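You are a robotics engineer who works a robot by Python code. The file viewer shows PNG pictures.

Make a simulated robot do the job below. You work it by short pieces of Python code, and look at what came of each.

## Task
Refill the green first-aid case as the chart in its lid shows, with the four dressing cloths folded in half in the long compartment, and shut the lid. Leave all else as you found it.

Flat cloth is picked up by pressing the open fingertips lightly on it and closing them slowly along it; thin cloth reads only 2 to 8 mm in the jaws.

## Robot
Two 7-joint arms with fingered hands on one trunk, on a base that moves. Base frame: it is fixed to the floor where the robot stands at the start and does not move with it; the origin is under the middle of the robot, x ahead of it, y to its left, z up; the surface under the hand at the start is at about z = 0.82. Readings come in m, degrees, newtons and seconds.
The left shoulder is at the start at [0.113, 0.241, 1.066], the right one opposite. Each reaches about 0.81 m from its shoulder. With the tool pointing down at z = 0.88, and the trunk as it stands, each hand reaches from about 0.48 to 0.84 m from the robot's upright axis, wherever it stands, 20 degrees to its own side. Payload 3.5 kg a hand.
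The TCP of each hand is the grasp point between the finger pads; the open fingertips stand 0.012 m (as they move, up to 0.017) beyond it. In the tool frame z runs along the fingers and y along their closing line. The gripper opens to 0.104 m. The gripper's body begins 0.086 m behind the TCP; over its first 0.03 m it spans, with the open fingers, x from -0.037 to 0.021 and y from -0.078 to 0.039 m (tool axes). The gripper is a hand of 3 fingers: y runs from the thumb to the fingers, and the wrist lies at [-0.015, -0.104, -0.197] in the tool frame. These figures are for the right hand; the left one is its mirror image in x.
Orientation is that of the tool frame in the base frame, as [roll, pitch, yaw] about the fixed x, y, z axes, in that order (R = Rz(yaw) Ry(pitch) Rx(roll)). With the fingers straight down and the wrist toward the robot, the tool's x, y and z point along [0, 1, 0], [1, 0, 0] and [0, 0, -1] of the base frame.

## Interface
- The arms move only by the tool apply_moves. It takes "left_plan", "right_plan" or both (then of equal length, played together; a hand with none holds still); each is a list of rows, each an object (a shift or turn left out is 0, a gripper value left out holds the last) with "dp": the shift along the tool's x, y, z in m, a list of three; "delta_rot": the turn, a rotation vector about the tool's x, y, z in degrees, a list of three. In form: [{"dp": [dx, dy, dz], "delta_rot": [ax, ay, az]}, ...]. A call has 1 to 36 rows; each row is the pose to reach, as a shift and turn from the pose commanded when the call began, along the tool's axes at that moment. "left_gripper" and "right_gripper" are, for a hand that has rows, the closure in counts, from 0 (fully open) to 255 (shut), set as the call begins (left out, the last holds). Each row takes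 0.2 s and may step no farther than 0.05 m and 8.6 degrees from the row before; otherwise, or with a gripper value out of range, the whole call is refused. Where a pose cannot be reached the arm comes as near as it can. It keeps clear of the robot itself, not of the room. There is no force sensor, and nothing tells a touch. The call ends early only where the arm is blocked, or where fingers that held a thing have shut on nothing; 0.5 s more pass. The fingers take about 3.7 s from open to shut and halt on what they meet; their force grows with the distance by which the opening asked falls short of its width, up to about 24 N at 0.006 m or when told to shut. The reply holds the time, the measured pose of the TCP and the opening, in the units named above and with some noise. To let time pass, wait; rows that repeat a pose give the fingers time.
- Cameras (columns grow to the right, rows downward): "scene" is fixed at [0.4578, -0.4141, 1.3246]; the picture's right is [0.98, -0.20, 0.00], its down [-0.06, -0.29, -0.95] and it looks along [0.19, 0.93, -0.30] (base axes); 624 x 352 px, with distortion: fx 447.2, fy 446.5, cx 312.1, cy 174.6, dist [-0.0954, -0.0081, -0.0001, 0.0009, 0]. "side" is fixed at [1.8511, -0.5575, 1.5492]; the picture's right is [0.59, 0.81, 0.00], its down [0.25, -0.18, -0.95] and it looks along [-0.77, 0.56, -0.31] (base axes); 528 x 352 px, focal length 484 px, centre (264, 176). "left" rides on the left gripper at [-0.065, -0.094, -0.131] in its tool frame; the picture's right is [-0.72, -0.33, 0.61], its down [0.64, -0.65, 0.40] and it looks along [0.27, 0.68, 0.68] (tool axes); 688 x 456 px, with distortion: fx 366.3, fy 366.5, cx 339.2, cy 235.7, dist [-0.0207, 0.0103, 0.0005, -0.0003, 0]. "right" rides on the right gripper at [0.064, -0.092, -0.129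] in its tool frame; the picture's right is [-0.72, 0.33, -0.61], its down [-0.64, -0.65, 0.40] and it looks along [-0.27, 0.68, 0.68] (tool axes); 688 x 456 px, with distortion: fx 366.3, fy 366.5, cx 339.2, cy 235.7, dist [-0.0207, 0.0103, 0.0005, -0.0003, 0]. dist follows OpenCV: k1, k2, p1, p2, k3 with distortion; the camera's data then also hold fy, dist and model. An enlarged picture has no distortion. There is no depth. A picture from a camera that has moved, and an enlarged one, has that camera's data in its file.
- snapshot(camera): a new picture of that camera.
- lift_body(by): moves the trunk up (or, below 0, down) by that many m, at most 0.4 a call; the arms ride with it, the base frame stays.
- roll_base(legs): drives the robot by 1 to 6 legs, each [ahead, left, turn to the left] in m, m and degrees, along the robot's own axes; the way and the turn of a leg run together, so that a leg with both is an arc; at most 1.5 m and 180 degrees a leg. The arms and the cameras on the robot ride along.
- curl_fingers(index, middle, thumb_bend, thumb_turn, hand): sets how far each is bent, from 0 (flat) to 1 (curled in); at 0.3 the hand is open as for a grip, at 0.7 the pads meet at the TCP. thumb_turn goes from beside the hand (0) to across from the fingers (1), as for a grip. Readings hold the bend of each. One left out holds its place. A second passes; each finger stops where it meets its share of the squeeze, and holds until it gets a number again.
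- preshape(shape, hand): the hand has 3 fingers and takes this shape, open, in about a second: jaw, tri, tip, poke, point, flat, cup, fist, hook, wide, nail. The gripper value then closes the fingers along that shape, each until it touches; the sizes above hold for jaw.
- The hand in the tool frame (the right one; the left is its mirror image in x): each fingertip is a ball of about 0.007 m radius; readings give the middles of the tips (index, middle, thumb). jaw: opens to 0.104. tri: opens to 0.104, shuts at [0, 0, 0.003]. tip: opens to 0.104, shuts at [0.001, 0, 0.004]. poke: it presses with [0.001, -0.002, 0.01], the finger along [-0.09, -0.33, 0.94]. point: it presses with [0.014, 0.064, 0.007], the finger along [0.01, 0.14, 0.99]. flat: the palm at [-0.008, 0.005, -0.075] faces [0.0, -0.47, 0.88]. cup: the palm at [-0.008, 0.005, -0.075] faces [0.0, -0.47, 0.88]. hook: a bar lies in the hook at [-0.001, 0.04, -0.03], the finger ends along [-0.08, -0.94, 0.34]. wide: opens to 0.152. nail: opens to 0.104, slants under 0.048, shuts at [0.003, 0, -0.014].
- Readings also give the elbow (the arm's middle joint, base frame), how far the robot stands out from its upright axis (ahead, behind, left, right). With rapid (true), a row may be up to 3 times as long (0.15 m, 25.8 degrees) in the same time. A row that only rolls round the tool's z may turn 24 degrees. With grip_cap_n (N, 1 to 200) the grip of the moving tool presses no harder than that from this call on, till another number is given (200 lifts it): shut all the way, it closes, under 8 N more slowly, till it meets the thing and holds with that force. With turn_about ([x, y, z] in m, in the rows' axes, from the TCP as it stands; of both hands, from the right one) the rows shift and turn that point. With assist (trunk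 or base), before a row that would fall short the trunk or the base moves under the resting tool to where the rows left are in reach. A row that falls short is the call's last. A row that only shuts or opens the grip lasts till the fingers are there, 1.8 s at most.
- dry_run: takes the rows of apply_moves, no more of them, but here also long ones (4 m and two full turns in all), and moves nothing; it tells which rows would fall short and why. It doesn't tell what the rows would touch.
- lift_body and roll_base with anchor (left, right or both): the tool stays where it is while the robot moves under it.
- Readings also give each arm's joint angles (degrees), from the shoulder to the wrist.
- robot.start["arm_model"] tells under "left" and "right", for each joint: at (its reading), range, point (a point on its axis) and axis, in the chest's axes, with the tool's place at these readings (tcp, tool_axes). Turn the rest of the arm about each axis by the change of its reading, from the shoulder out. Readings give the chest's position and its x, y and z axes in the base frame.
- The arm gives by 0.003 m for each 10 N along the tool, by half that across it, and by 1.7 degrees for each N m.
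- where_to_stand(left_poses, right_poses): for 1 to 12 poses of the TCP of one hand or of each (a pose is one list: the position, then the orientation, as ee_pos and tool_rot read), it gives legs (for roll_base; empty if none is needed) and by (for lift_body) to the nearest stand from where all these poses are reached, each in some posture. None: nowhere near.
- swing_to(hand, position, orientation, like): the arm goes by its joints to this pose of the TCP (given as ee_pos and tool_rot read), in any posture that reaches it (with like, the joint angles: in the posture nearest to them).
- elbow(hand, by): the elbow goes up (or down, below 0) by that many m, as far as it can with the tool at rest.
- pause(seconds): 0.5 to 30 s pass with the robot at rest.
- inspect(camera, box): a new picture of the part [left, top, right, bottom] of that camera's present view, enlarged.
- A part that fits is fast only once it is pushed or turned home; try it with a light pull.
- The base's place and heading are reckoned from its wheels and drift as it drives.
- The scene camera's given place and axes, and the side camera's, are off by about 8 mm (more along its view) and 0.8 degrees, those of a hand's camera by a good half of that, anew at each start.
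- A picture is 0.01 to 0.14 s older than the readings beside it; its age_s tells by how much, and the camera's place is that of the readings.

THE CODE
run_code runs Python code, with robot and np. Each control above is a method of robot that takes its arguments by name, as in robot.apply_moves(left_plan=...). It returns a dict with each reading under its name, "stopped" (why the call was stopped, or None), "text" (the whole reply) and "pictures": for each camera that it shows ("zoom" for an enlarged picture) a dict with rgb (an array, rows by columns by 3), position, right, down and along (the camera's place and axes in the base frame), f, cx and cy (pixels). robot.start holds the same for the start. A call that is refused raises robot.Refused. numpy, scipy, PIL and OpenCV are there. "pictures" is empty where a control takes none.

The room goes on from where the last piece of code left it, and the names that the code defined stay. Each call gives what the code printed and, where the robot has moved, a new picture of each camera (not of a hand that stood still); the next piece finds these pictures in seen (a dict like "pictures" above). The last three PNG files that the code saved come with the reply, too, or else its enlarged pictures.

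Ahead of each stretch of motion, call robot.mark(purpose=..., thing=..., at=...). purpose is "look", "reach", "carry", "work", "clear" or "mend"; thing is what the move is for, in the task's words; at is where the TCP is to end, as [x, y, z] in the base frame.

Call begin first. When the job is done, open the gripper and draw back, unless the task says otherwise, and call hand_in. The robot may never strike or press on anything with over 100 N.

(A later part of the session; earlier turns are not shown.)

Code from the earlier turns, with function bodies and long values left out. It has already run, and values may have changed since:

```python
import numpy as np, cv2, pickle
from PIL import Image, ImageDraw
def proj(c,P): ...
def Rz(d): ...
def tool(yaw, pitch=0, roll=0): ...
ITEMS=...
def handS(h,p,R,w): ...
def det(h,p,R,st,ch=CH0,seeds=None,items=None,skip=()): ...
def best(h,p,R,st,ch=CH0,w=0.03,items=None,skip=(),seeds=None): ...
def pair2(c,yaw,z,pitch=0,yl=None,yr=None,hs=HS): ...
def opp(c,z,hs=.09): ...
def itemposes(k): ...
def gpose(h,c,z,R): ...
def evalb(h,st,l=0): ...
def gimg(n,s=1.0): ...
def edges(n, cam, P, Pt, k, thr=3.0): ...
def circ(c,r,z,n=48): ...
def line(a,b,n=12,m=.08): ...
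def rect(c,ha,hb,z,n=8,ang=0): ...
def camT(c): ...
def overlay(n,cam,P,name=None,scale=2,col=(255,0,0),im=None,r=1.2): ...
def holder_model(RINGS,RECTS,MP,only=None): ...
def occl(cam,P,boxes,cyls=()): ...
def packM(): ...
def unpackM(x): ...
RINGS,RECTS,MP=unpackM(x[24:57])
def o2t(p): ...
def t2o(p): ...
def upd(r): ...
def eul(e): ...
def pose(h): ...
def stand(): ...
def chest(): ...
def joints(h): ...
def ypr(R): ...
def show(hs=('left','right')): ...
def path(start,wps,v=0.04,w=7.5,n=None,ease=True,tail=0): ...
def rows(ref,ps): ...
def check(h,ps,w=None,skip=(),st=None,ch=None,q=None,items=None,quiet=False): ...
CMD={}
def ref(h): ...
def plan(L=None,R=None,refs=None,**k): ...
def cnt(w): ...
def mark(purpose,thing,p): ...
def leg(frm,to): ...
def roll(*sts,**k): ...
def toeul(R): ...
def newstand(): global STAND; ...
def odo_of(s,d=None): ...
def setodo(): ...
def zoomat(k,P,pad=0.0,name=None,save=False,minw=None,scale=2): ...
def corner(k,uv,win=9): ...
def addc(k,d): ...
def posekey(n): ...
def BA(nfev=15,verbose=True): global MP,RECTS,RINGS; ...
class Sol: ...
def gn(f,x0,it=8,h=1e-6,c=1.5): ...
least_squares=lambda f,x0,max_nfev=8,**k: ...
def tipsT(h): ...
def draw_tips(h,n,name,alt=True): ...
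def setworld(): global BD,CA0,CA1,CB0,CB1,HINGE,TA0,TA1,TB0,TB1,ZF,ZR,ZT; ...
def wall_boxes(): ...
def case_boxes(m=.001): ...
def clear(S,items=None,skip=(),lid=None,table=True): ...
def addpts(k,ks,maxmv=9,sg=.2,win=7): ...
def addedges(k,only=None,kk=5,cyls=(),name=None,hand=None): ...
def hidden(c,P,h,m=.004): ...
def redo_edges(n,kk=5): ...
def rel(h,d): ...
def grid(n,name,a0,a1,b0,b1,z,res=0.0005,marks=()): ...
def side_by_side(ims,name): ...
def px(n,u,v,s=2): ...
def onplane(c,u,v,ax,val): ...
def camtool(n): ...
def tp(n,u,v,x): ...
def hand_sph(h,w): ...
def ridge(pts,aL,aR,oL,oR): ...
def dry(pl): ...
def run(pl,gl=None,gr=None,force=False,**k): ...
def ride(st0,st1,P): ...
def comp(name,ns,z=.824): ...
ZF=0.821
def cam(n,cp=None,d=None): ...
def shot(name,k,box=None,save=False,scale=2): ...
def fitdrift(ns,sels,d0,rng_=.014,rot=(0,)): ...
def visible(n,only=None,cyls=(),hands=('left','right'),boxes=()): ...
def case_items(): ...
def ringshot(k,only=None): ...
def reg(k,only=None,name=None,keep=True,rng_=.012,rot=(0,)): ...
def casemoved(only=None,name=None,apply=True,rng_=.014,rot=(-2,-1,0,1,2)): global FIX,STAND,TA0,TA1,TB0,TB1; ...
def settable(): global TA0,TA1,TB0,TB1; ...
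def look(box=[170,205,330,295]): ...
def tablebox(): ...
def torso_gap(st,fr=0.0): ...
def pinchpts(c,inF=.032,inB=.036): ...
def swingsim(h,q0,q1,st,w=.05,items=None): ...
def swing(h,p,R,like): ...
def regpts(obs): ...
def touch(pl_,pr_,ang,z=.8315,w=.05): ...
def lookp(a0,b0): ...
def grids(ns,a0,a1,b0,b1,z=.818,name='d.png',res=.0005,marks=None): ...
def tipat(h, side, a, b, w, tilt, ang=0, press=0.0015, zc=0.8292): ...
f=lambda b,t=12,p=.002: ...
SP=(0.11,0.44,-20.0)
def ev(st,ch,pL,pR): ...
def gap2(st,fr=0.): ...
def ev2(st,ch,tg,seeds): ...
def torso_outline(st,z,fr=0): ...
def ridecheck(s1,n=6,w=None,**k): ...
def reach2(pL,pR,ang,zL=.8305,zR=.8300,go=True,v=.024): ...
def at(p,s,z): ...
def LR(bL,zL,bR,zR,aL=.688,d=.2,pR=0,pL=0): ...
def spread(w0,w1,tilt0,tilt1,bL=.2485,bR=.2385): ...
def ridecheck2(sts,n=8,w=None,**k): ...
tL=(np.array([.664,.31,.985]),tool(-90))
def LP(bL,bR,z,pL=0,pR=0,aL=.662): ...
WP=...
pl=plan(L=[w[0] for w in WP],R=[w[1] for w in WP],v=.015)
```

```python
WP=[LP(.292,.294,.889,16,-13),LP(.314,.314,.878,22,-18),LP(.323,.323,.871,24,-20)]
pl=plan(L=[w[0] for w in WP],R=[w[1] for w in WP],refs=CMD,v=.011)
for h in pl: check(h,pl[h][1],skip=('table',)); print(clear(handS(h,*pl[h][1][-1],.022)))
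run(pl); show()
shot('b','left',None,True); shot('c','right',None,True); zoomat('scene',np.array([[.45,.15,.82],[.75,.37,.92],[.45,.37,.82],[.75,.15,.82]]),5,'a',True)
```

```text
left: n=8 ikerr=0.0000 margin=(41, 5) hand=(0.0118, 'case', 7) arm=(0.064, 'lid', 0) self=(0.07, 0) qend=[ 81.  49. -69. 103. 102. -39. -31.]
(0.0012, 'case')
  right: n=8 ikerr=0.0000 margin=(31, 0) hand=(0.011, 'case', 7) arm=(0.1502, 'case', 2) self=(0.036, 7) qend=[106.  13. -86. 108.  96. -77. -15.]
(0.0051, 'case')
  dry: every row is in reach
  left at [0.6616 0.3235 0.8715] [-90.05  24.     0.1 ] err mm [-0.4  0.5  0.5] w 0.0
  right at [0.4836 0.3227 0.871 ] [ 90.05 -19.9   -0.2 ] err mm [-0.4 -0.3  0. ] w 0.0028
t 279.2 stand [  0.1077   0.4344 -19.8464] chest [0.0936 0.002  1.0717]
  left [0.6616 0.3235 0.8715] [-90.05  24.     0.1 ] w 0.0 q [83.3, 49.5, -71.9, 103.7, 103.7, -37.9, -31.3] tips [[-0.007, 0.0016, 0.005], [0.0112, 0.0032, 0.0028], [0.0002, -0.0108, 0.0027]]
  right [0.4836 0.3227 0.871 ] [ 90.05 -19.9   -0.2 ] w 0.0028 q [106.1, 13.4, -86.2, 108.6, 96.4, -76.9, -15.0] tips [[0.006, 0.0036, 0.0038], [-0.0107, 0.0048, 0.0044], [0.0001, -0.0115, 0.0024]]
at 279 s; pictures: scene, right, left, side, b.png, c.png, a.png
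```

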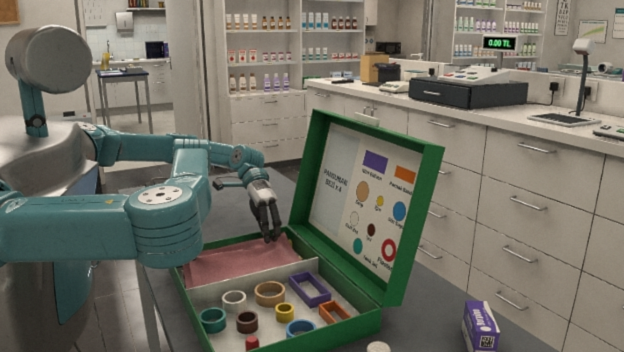

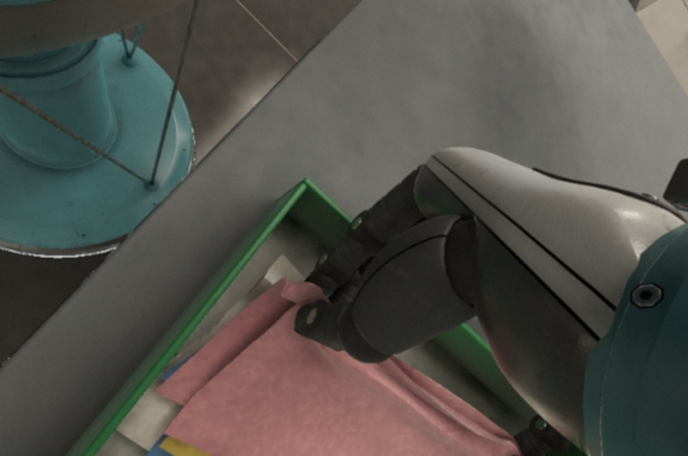

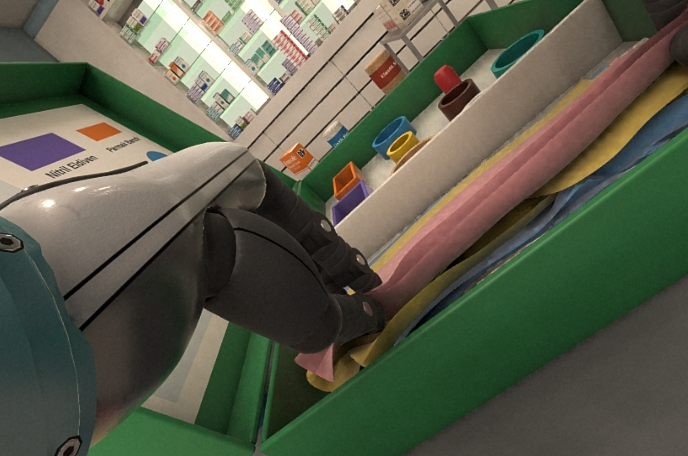

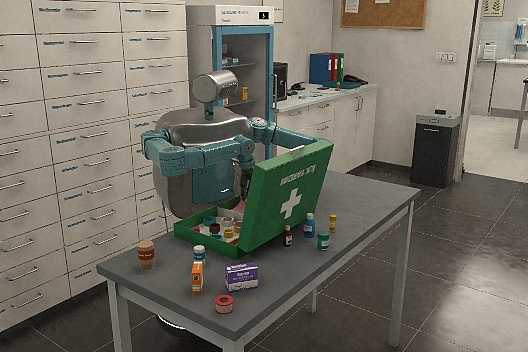

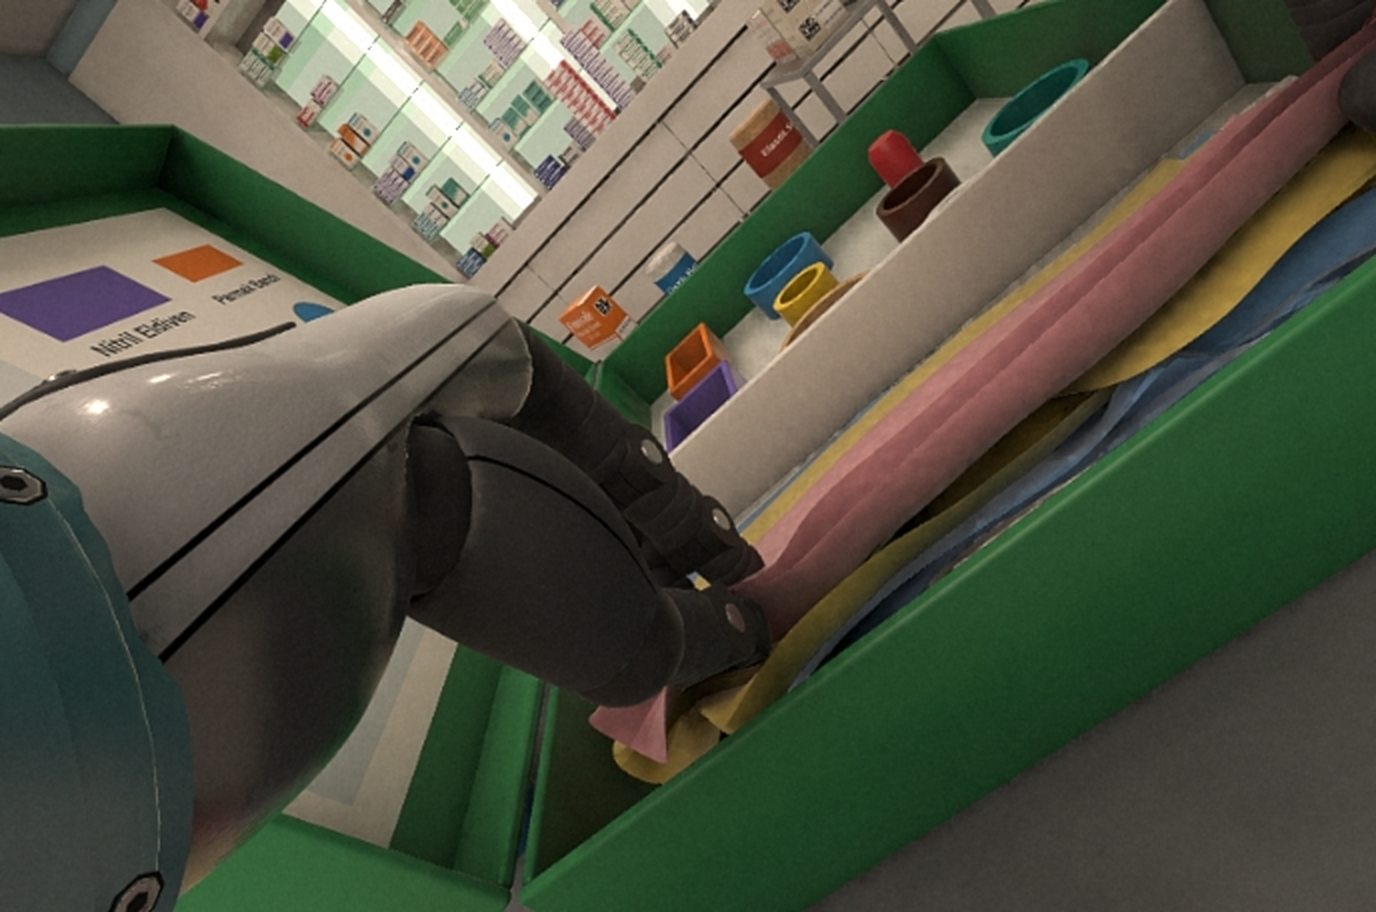

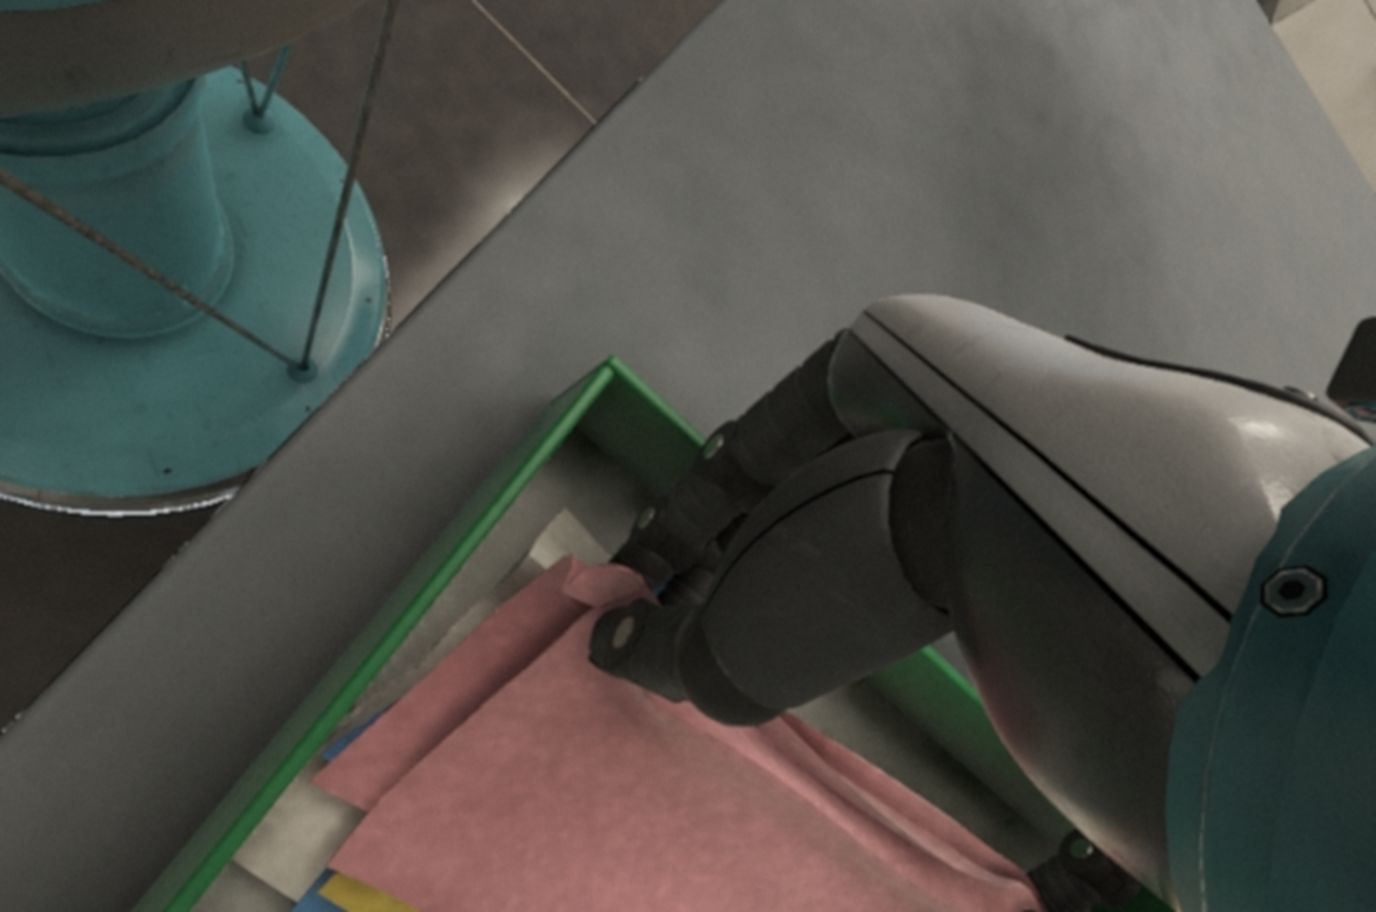

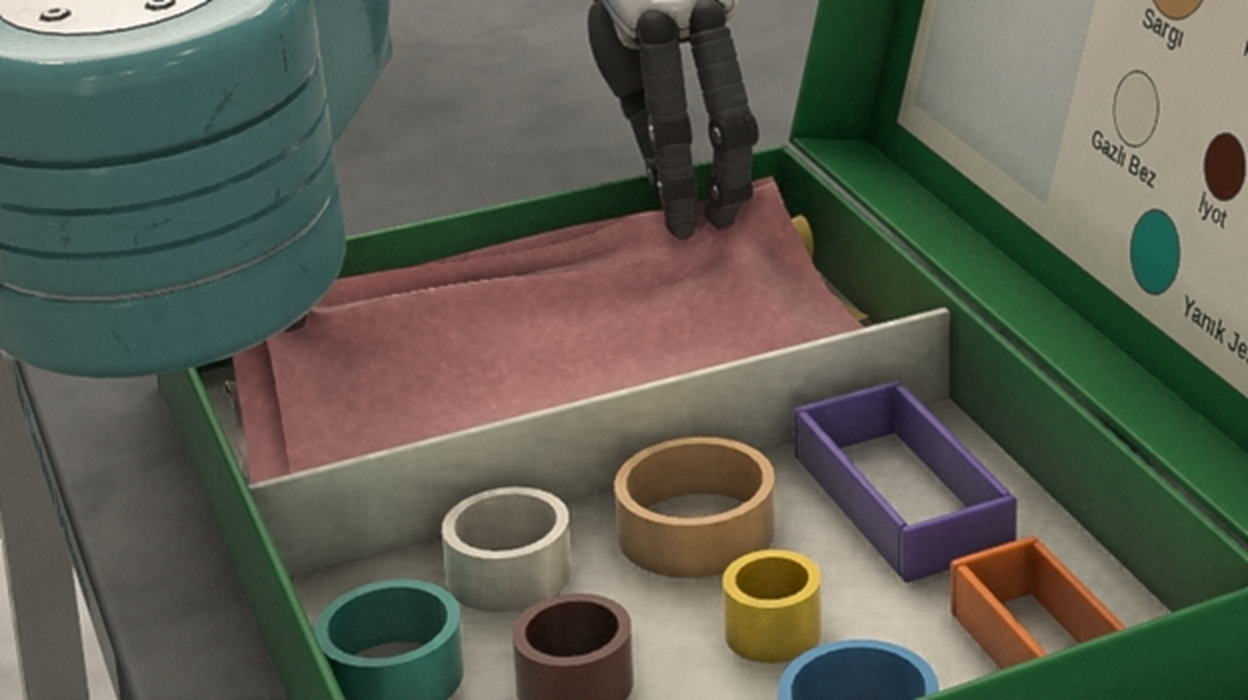

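```python
w_=LP(.322,.323,.873,22,-18)
pl=plan(L=[w_[0]],R=[w_[1]],refs=CMD,n=2,tail=3)
for h in pl: print(clear(handS(h,*pl[h][1][-1],.022)))
mark('clear','pink dressing cloth',w_[0][0])
run(pl,cnt(.022),cnt(.022),grip_cap_n=200); show()
shot('b','left',None,True); shot('c','right',None,True); zoomat('scene',np.array([[.45,.15,.82],[.75,.37,.92],[.45,.37,.82],[.75,.15,.82]]),5,'a',True)
```

```text
(0.0038, 'case')
(0.0064, 'case')
  dry: every row is in reach
  left at [0.662  0.3216 0.8728] [-89.95  22.2   -0.1 ] err mm [ 0.  -0.4 -0.2] w 0.023
  right at [0.4839 0.3225 0.873 ] [ 89.95 -18.    -0.1 ] err mm [-0.1 -0.5  0. ] w 0.0205
t 280.7 stand [  0.1077   0.4344 -19.8464] chest [0.0936 0.0018 1.0717]
  left [0.662  0.3216 0.8728] [-89.95  22.2   -0.1 ] w 0.023 q [84.9, 48.6, -72.7, 103.2, 102.3, -39.6, -28.9] tips [[-0.0063, 0.0188, 0.0037], [0.0119, 0.0178, 0.0049], [-0.0001, -0.0188, 0.0038]]
  right [0.4839 0.3225 0.873 ] [ 89.95 -18.    -0.1 ] w 0.0205 q [105.4, 14.6, -85.3, 109.1, 96.9, -76.1, -15.8] tips [[0.0056, 0.0186, 0.0034], [-0.0111, 0.0154, 0.0031], [-0.0009, -0.0184, 0.003]]
at 281 s; pictures: scene, right, left, side, b.png, c.png, a.png
```

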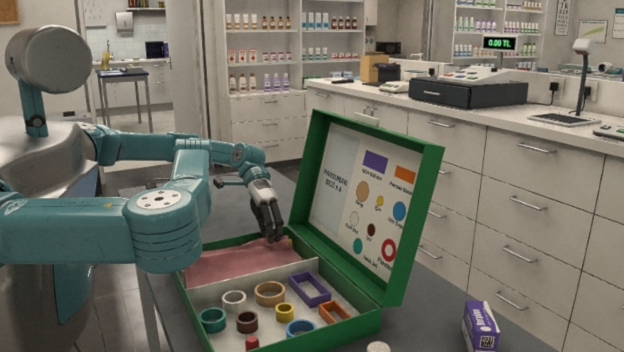

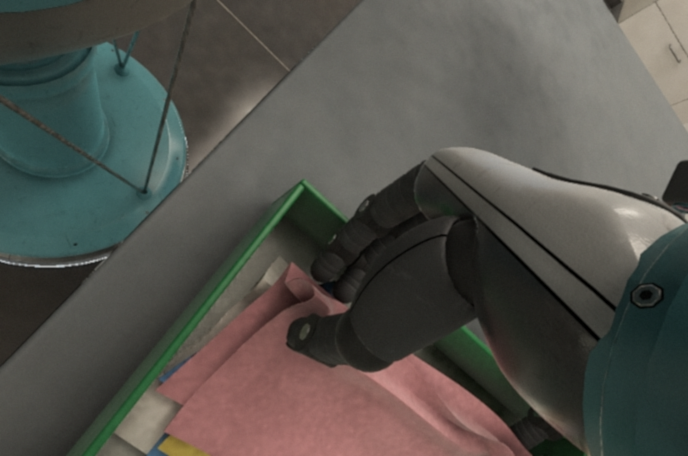

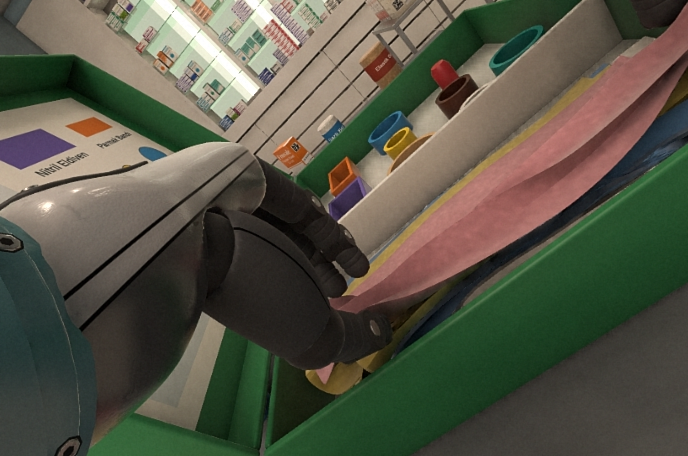

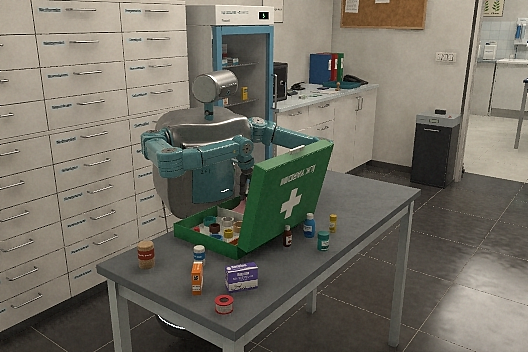

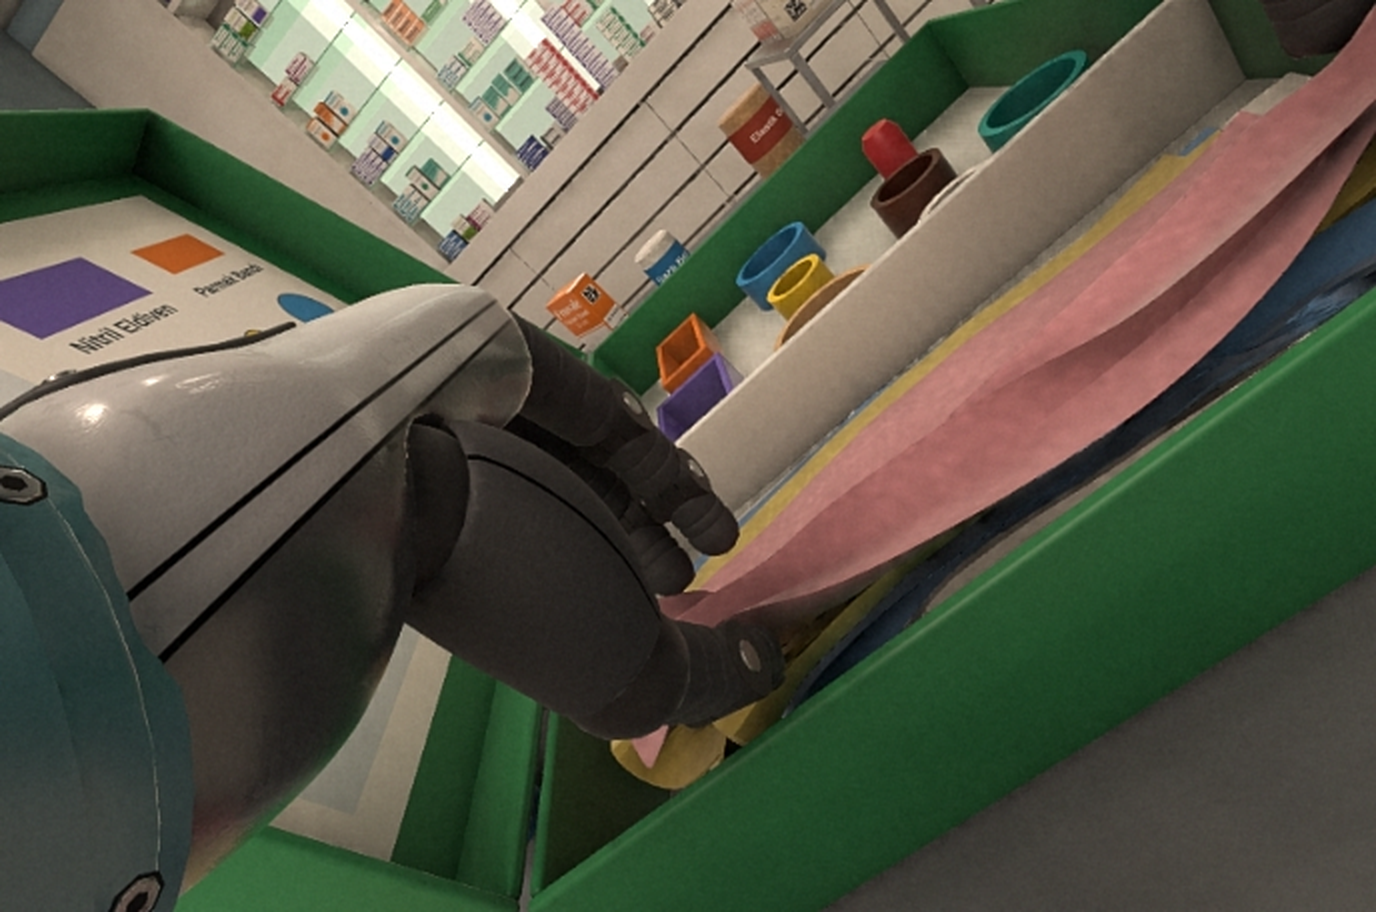

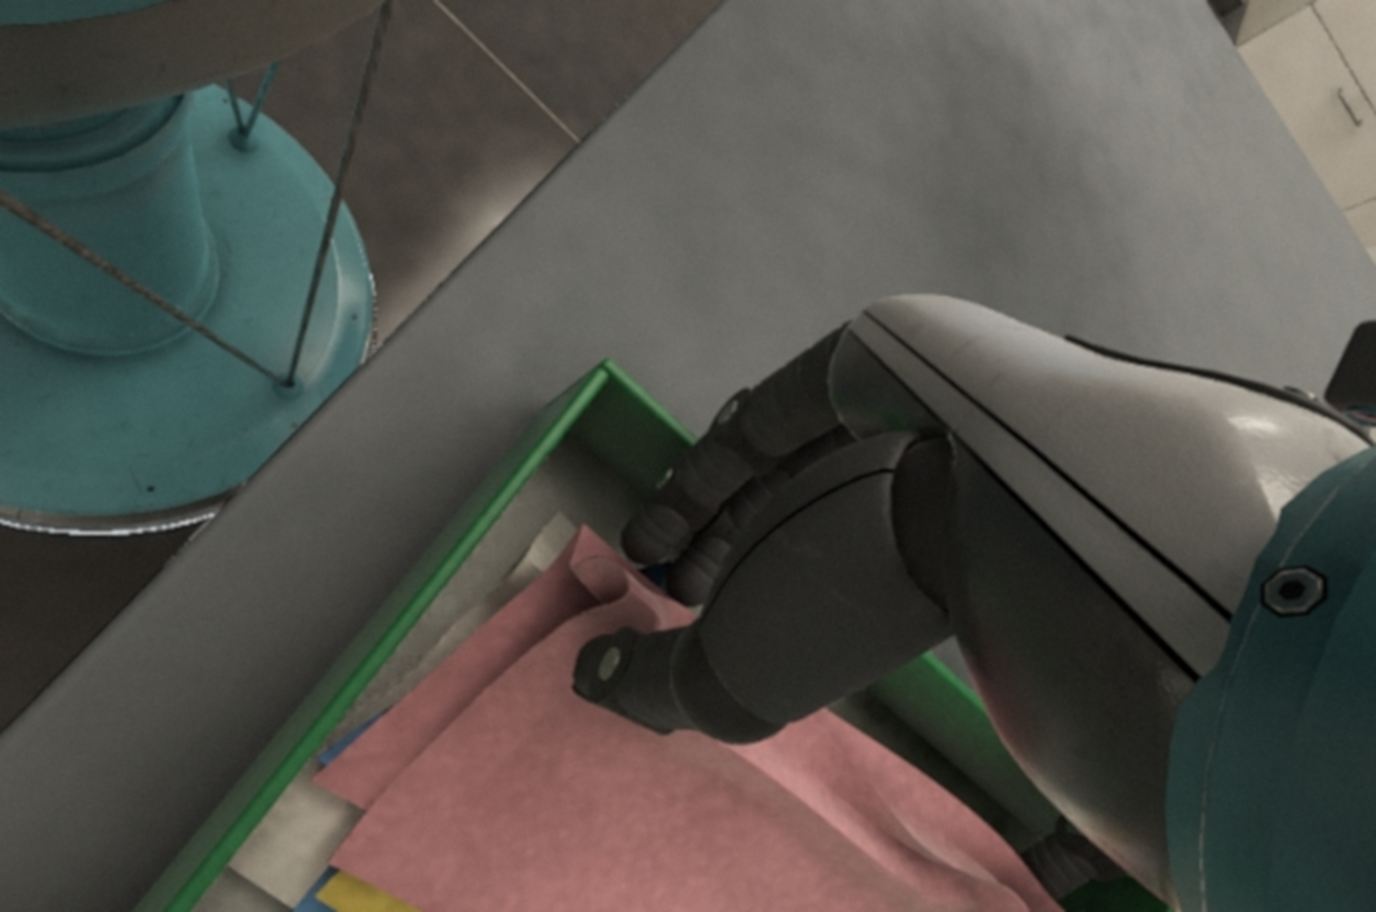

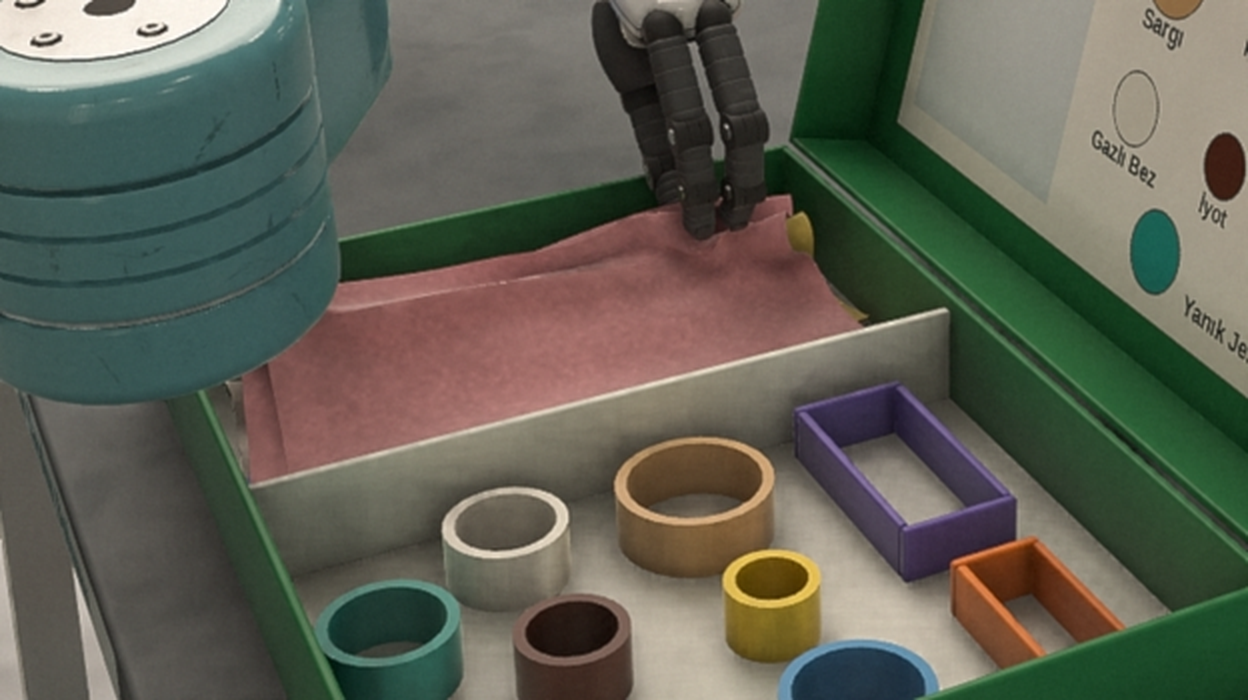

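```python
pl=plan(L=[(np.array([.662,.334,.90]),tool(-90,18)),(np.array([.672,.355,.96]),tool(-90))],R=[(np.array([.484,.333,.90]),tool(90,-15)),(np.array([.49,.32,.96]),tool(90))],refs=CMD,v=.02)
for h in pl: check(h,pl[h][1],skip=('table',))
run(pl); show()
zoomat('left',np.array([[.72,.22,.83],[.45,.22,.83],[.72,.36,.84],[.45,.36,.85]]),5,'e',True)
grids(['e'],.43,.74,.19,.38,z=.838,res=.0003,marks=[])
zoomat('scene',np.array([[.45,.15,.82],[.75,.37,.92],[.45,.37,.82],[.75,.15,.82]]),5,'a',True)
```

```text
left: n=7 ikerr=0.0000 margin=(40, 0) hand=(0.0083, 'case', 0) arm=(0.1006, 'lid', 6) self=(0.078, 6) qend=[106.  41. -74.  95. 102. -71. -16.]
  right: n=7 ikerr=0.0000 margin=(35, 0) hand=(0.0094, 'case', 0) arm=(0.153, 'case', 0) self=(0.038, 0) qend=[104.  23. -71. 108. 110. -74. -24.]
  dry: every row is in reach
  left at [0.6718 0.3552 0.9603] [-89.95   0.1   -0.2 ] err mm [-0.2  0.2  0.3] w 0.023
  right at [0.4905 0.3202 0.9599] [89.95 -0.1  -0.1 ] err mm [ 0.5  0.2 -0.1] w 0.0209
t 282.6 stand [  0.1077   0.4344 -19.8464] chest [0.0936 0.0022 1.0721]
  left [0.6718 0.3552 0.9603] [-89.95   0.1   -0.2 ] w 0.023 q [107.0, 41.6, -75.7, 95.3, 103.2, -69.7, -16.1] tips [[-0.0063, 0.0188, 0.0037], [0.0119, 0.0178, 0.0049], [-0.0001, -0.0188, 0.0038]]
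  right [0.4905 0.3202 0.9599] [89.95 -0.1  -0.1 ] w 0.0209 q [104.2, 23.2, -71.6, 108.5, 109.7, -73.4, -23.8] tips [[0.0056, 0.0186, 0.0034], [-0.011, 0.0187, 0.0042], [-0.0009, -0.0184, 0.003]]
at 283 s; pictures: scene, right, left, side, e.png, d.png, a.png
```

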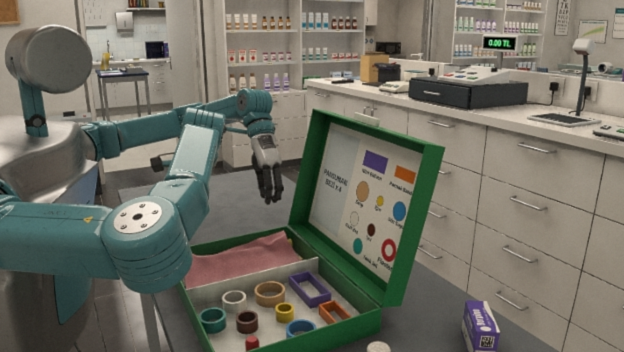

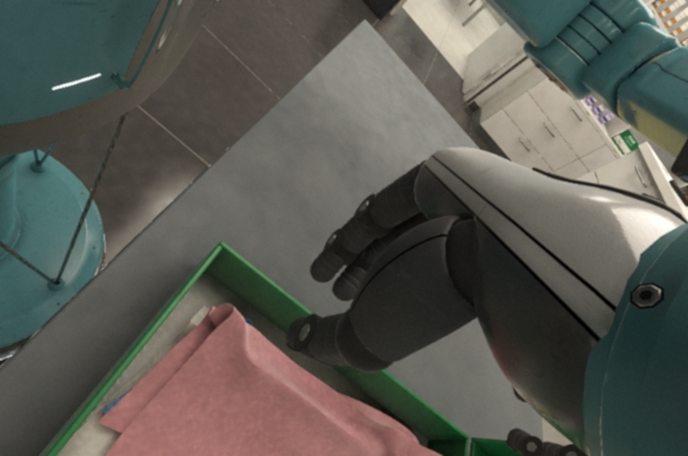

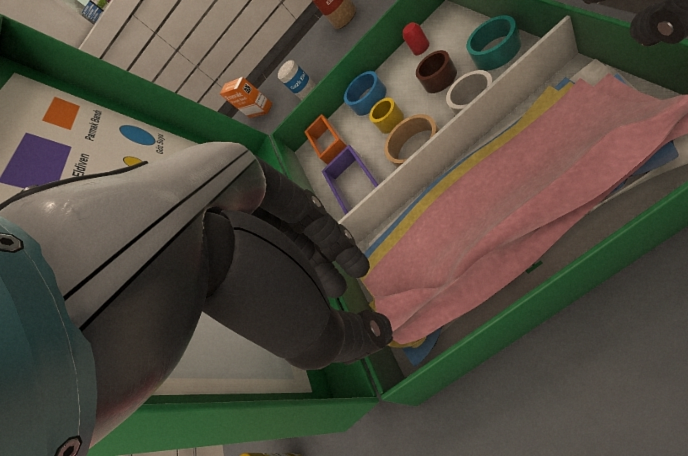

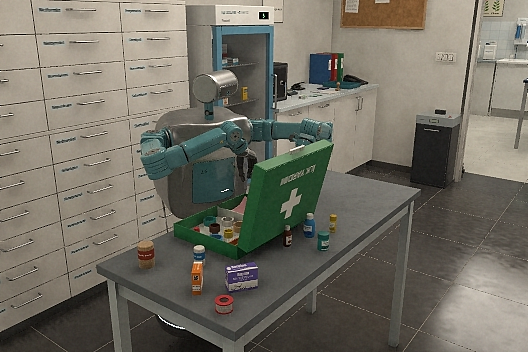

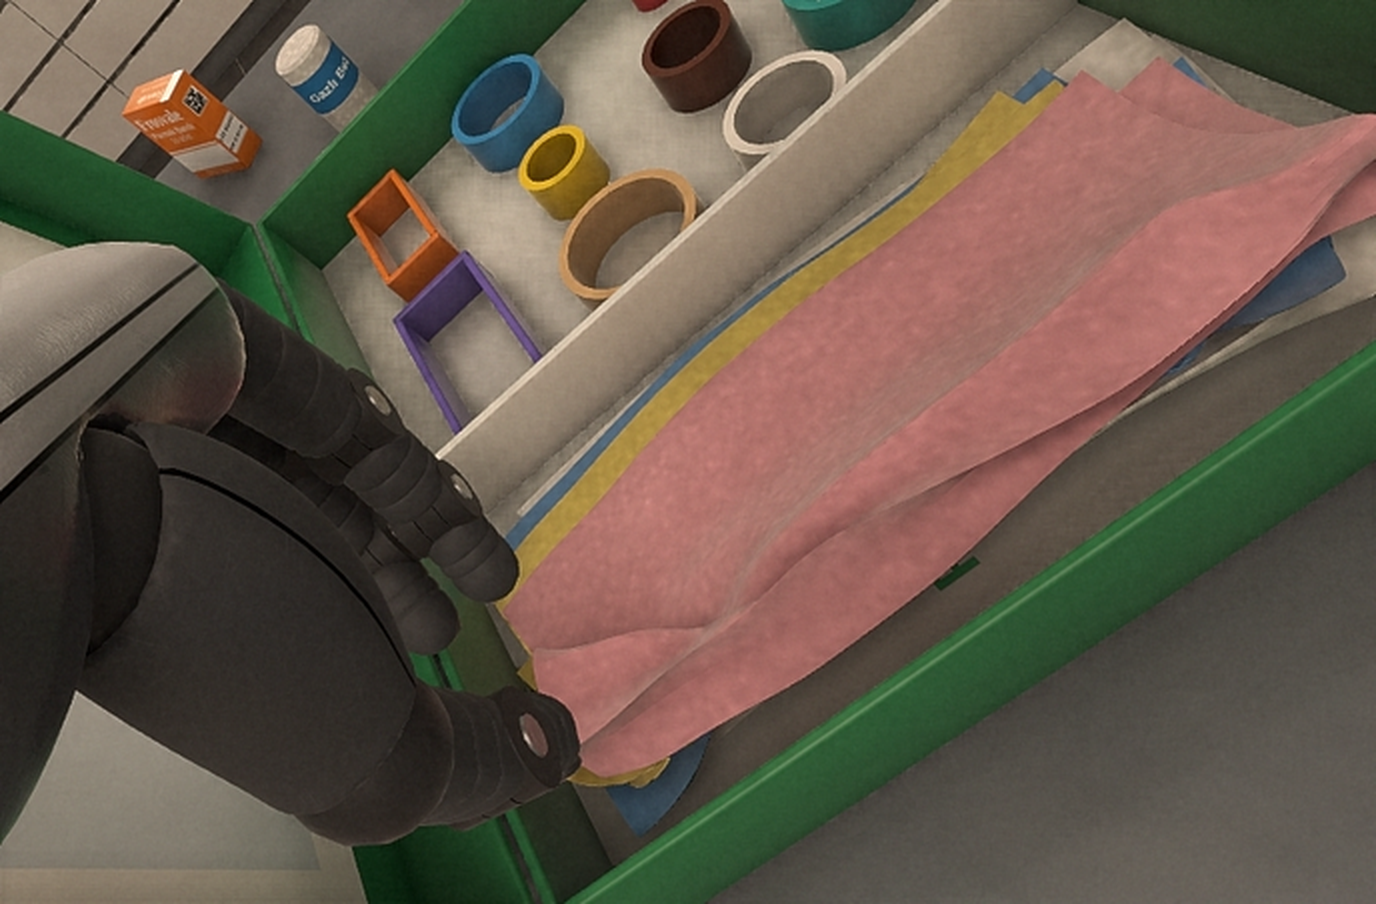

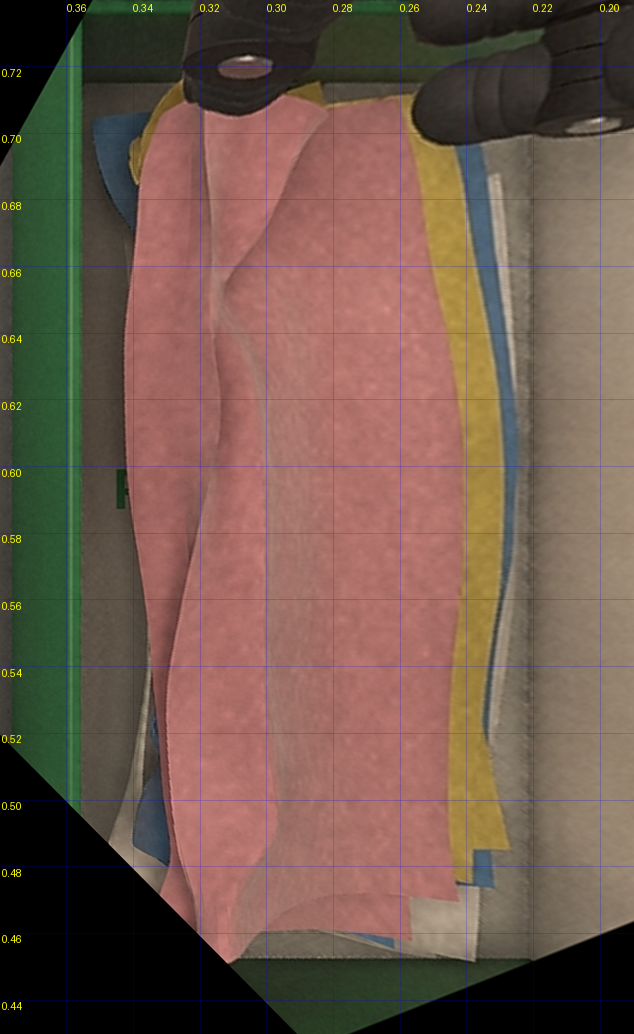

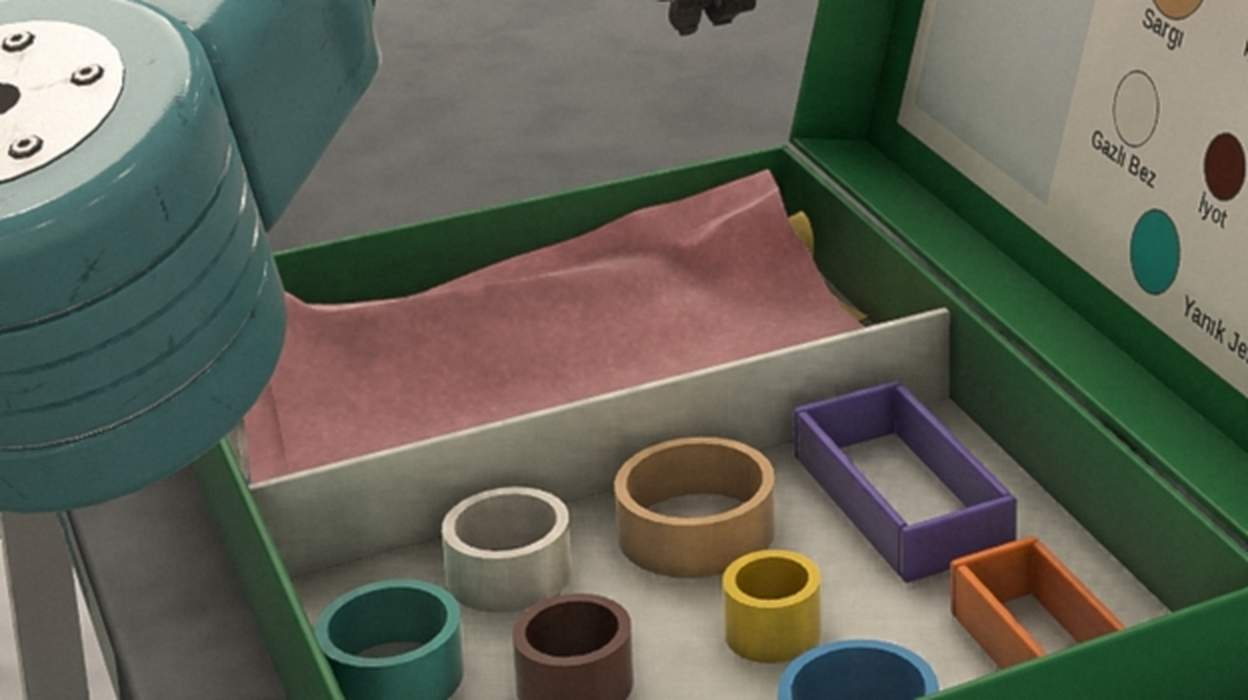

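```python
def frame_of(ax):
    ax=ax/np.linalg.norm(ax); x=np.array([1.,0,0]); x=x-ax*(x@ax); x/=np.linalg.norm(x); return np.c_[x,np.cross(ax,x),ax]
def revpts(M,c,ax,cp,n=10):
    # M: dict(secs=[(r,z0,z1)..], top=(r,z), bot=(r,z)); returns P,Pt,tag
    F=frame_of(ax); q=F.T@(cp-c); d=np.hypot(q[0],q[1]); ph=np.arctan2(q[1],q[0]); P=[];Pt=[];tag=[]
    for r,z0,z1 in M['secs']:
        al=np.arccos(min(1,r/d))
        for s in(-1,1):
            zz=np.linspace(z0,z1,n); p=np.c_[np.full(n,r*np.cos(ph+s*al)),np.full(n,r*np.sin(ph+s*al)),zz]; P.append(p); Pt.append(p+[0,0,.0005]); tag+=['s']*n
    for key,off in(('top',np.pi),('bot',0)):
        if key in M:
            r,z=M[key]; al=np.arccos(min(1,r/d)); sp=(np.pi-al)*.85 if off else al*.85
            t=ph+off+np.linspace(-sp,sp,16); f=lambda t:np.c_[r*np.cos(t),r*np.sin(t),z+0*t]; P.append(f(t)); Pt.append(f(t+.01)); tag+=[key[0]]*16
    return np.vstack(P)@F.T+c,np.vstack(Pt)@F.T+c,np.array(tag)
def others(name):
    I={k:v for k,v in ITEMS.items() if k!=name}
    return [(v[1],v[2]+.001,v[4],v[4]+v[3]) for v in I.values() if v[0]=='c'],[(np.r_[v[1],v[4]+v[3]/2],np.r_[v[2],v[3]/2]+.001,Rz(v[5])) for v in I.values() if v[0]=='b']
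def fitgen(ns,ptsf,x0,sig,name,hands=(),ks=(12,7,4,3,3),draw=None,extra=None,thr=2.0,holders=True):
    x=np.array(x0,float); x0=x.copy(); sig=np.array(sig,float); C={n:cam(n) for n in ns}; cy,bx=others(name)
    if holders: cy=cy+[((a,b),r+.0045,ZF,MP['zr']) for a,b,r in RINGS.values()]
    bx=case_boxes()+bx
    for kk in ks:
        E=[]
        for n in ns:
            P,Pt,tg=ptsf(x,C[n]['position']); ok,uv,nr=edges(n,C[n],P,Pt,kk,thr); ok&=occl(C[n],P+[0,0,.0005],bx,cy)
            for h in hands: ok&=~hidden(C[n],P,h)
            if extra: ok&=extra(n,P,tg)
            E.append((ok,uv[ok],nr[ok]))
        s=gn(lambda y:np.concatenate([((proj(C[n],ptsf(y,C[n]['position'])[0][e[0]])-e[1])*e[2]).sum(1)/.7 for n,e in zip(ns,E)]+[(y-x0)/sig]),x); x=s.x
    i=0; info=[]
    for n,e in zip(ns,E): m=int(e[0].sum()); info.append((n,m,round(float(np.median(np.abs(s.fun[i:i+m])))*.7,2) if m else None)); i+=m
    if draw:
        ims=[]
        for n,e in zip(ns,E):
            P=ptsf(x,C[n]['position'])[0]; im=overlay(n,C[n],P[~e[0]],scale=2,col=(0,255,255),r=1); im=overlay(n,C[n],P[e[0]],im=im,r=1.2)
            uv=(proj(C[n],P)+.5)*2; c_=(uv.min(0)+uv.max(0))/2; e_=(uv.max(0)-uv.min(0)).max()*.72; ims.append(im.crop([int(v) for v in(c_[0]-e_,c_[1]-e_,c_[0]+e_,c_[1]+e_)]).resize((600,600),Image.LANCZOS))
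        W=Image.new('RGB',(600*min(3,len(ims)),600*((len(ims)+2)//3))); [W.paste(m,(600*(i%3),600*(i//3))) for i,m in enumerate(ims)]; W.save(draw)
    return x,info,np.sqrt(np.diag(np.linalg.inv(s.jac.T@s.jac)))
ZTB=.8180
def MOD(name,r,rc,h):
    if name=='yellow': return dict(secs=[(r,.004,h-.017),(rc,h-.012,h-.002)],top=(rc,h),bot=(r,0))
    if name=='teal': return dict(secs=[(r,.004,h-.019),(rc,h-.013,h-.002)],top=(rc,h),bot=(r,0))
    if name=='blue': return dict(secs=[(r,.005,.046),(rc,h-.014,h-.003)],top=(rc,h),bot=(r,0))
    if name=='brown': return dict(secs=[(r,.005,.040),(rc,h-.011,h-.003)],top=(rc,h),bot=(r,0))
    return dict(secs=[(r,.003,h-.003)],top=(r,h),bot=(r,0))
DIM={'yellow':[.0116,.012,.061],'teal':[.0186,.0192,.057],'blue':[.0204,.012,.08],'brown':[.0143,.009,.07],'sargi':[.024,.024,.072],'gauze':[.017,.017,.057],'flaster':[.024,.024,.028]}
def standfit(name,ns,dims=True,**k):
    f=lambda x,cp:revpts(MOD(name,*x[3:]),x[:3],np.array([0,0,1.]),cp)
    x,info,sd=fitgen(ns,f,np.r_[ITEMS[name][1],ZTB,DIM[name]],[.01,.01,.0005]+([.002,.002,.004] if dims else [1e-5]*3),name,**k)
    print(name,x.round(4),info,(sd*1e3).round(2)); return x
zoomat('side',np.array([[.78,.16,.82],[.9,.22,.82],[.85,.37,.82],[.8,.28,.91]]),6,'sd1')
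x=standfit('yellow',['it1','it2','sd1'],draw='f1.png')
x=standfit('blue',['it1','it2','sd1'],draw='f2.png')
x=standfit('teal',['it1','it2','sd1'],draw='f3.png')
```

```text
yellow [0.855  0.3592 0.8166 0.0114 0.0123 0.0614] [('it1', 72, 0.44), ('it2', 67, 0.19), ('sd1', 71, 0.89)] [0.03 0.11 0.08 0.03 0.03 0.08]
blue [0.8081 0.2778 0.8186 0.0198 0.0118 0.0794] [('it1', 22, 0.33), ('it2', 71, 0.27), ('sd1', 71, 0.53)] [0.03 0.1  0.1  0.04 0.06 0.13]
teal [0.8978 0.2204 0.8167 0.0183 0.0192 0.0574] [('it1', 64, 0.29), ('it2', 72, 0.46), ('sd1', 71, 0.5)] [0.04 0.11 0.07 0.05 0.04 0.09]
at 283 s; pictures: f1.png, f2.png, f3.png
```

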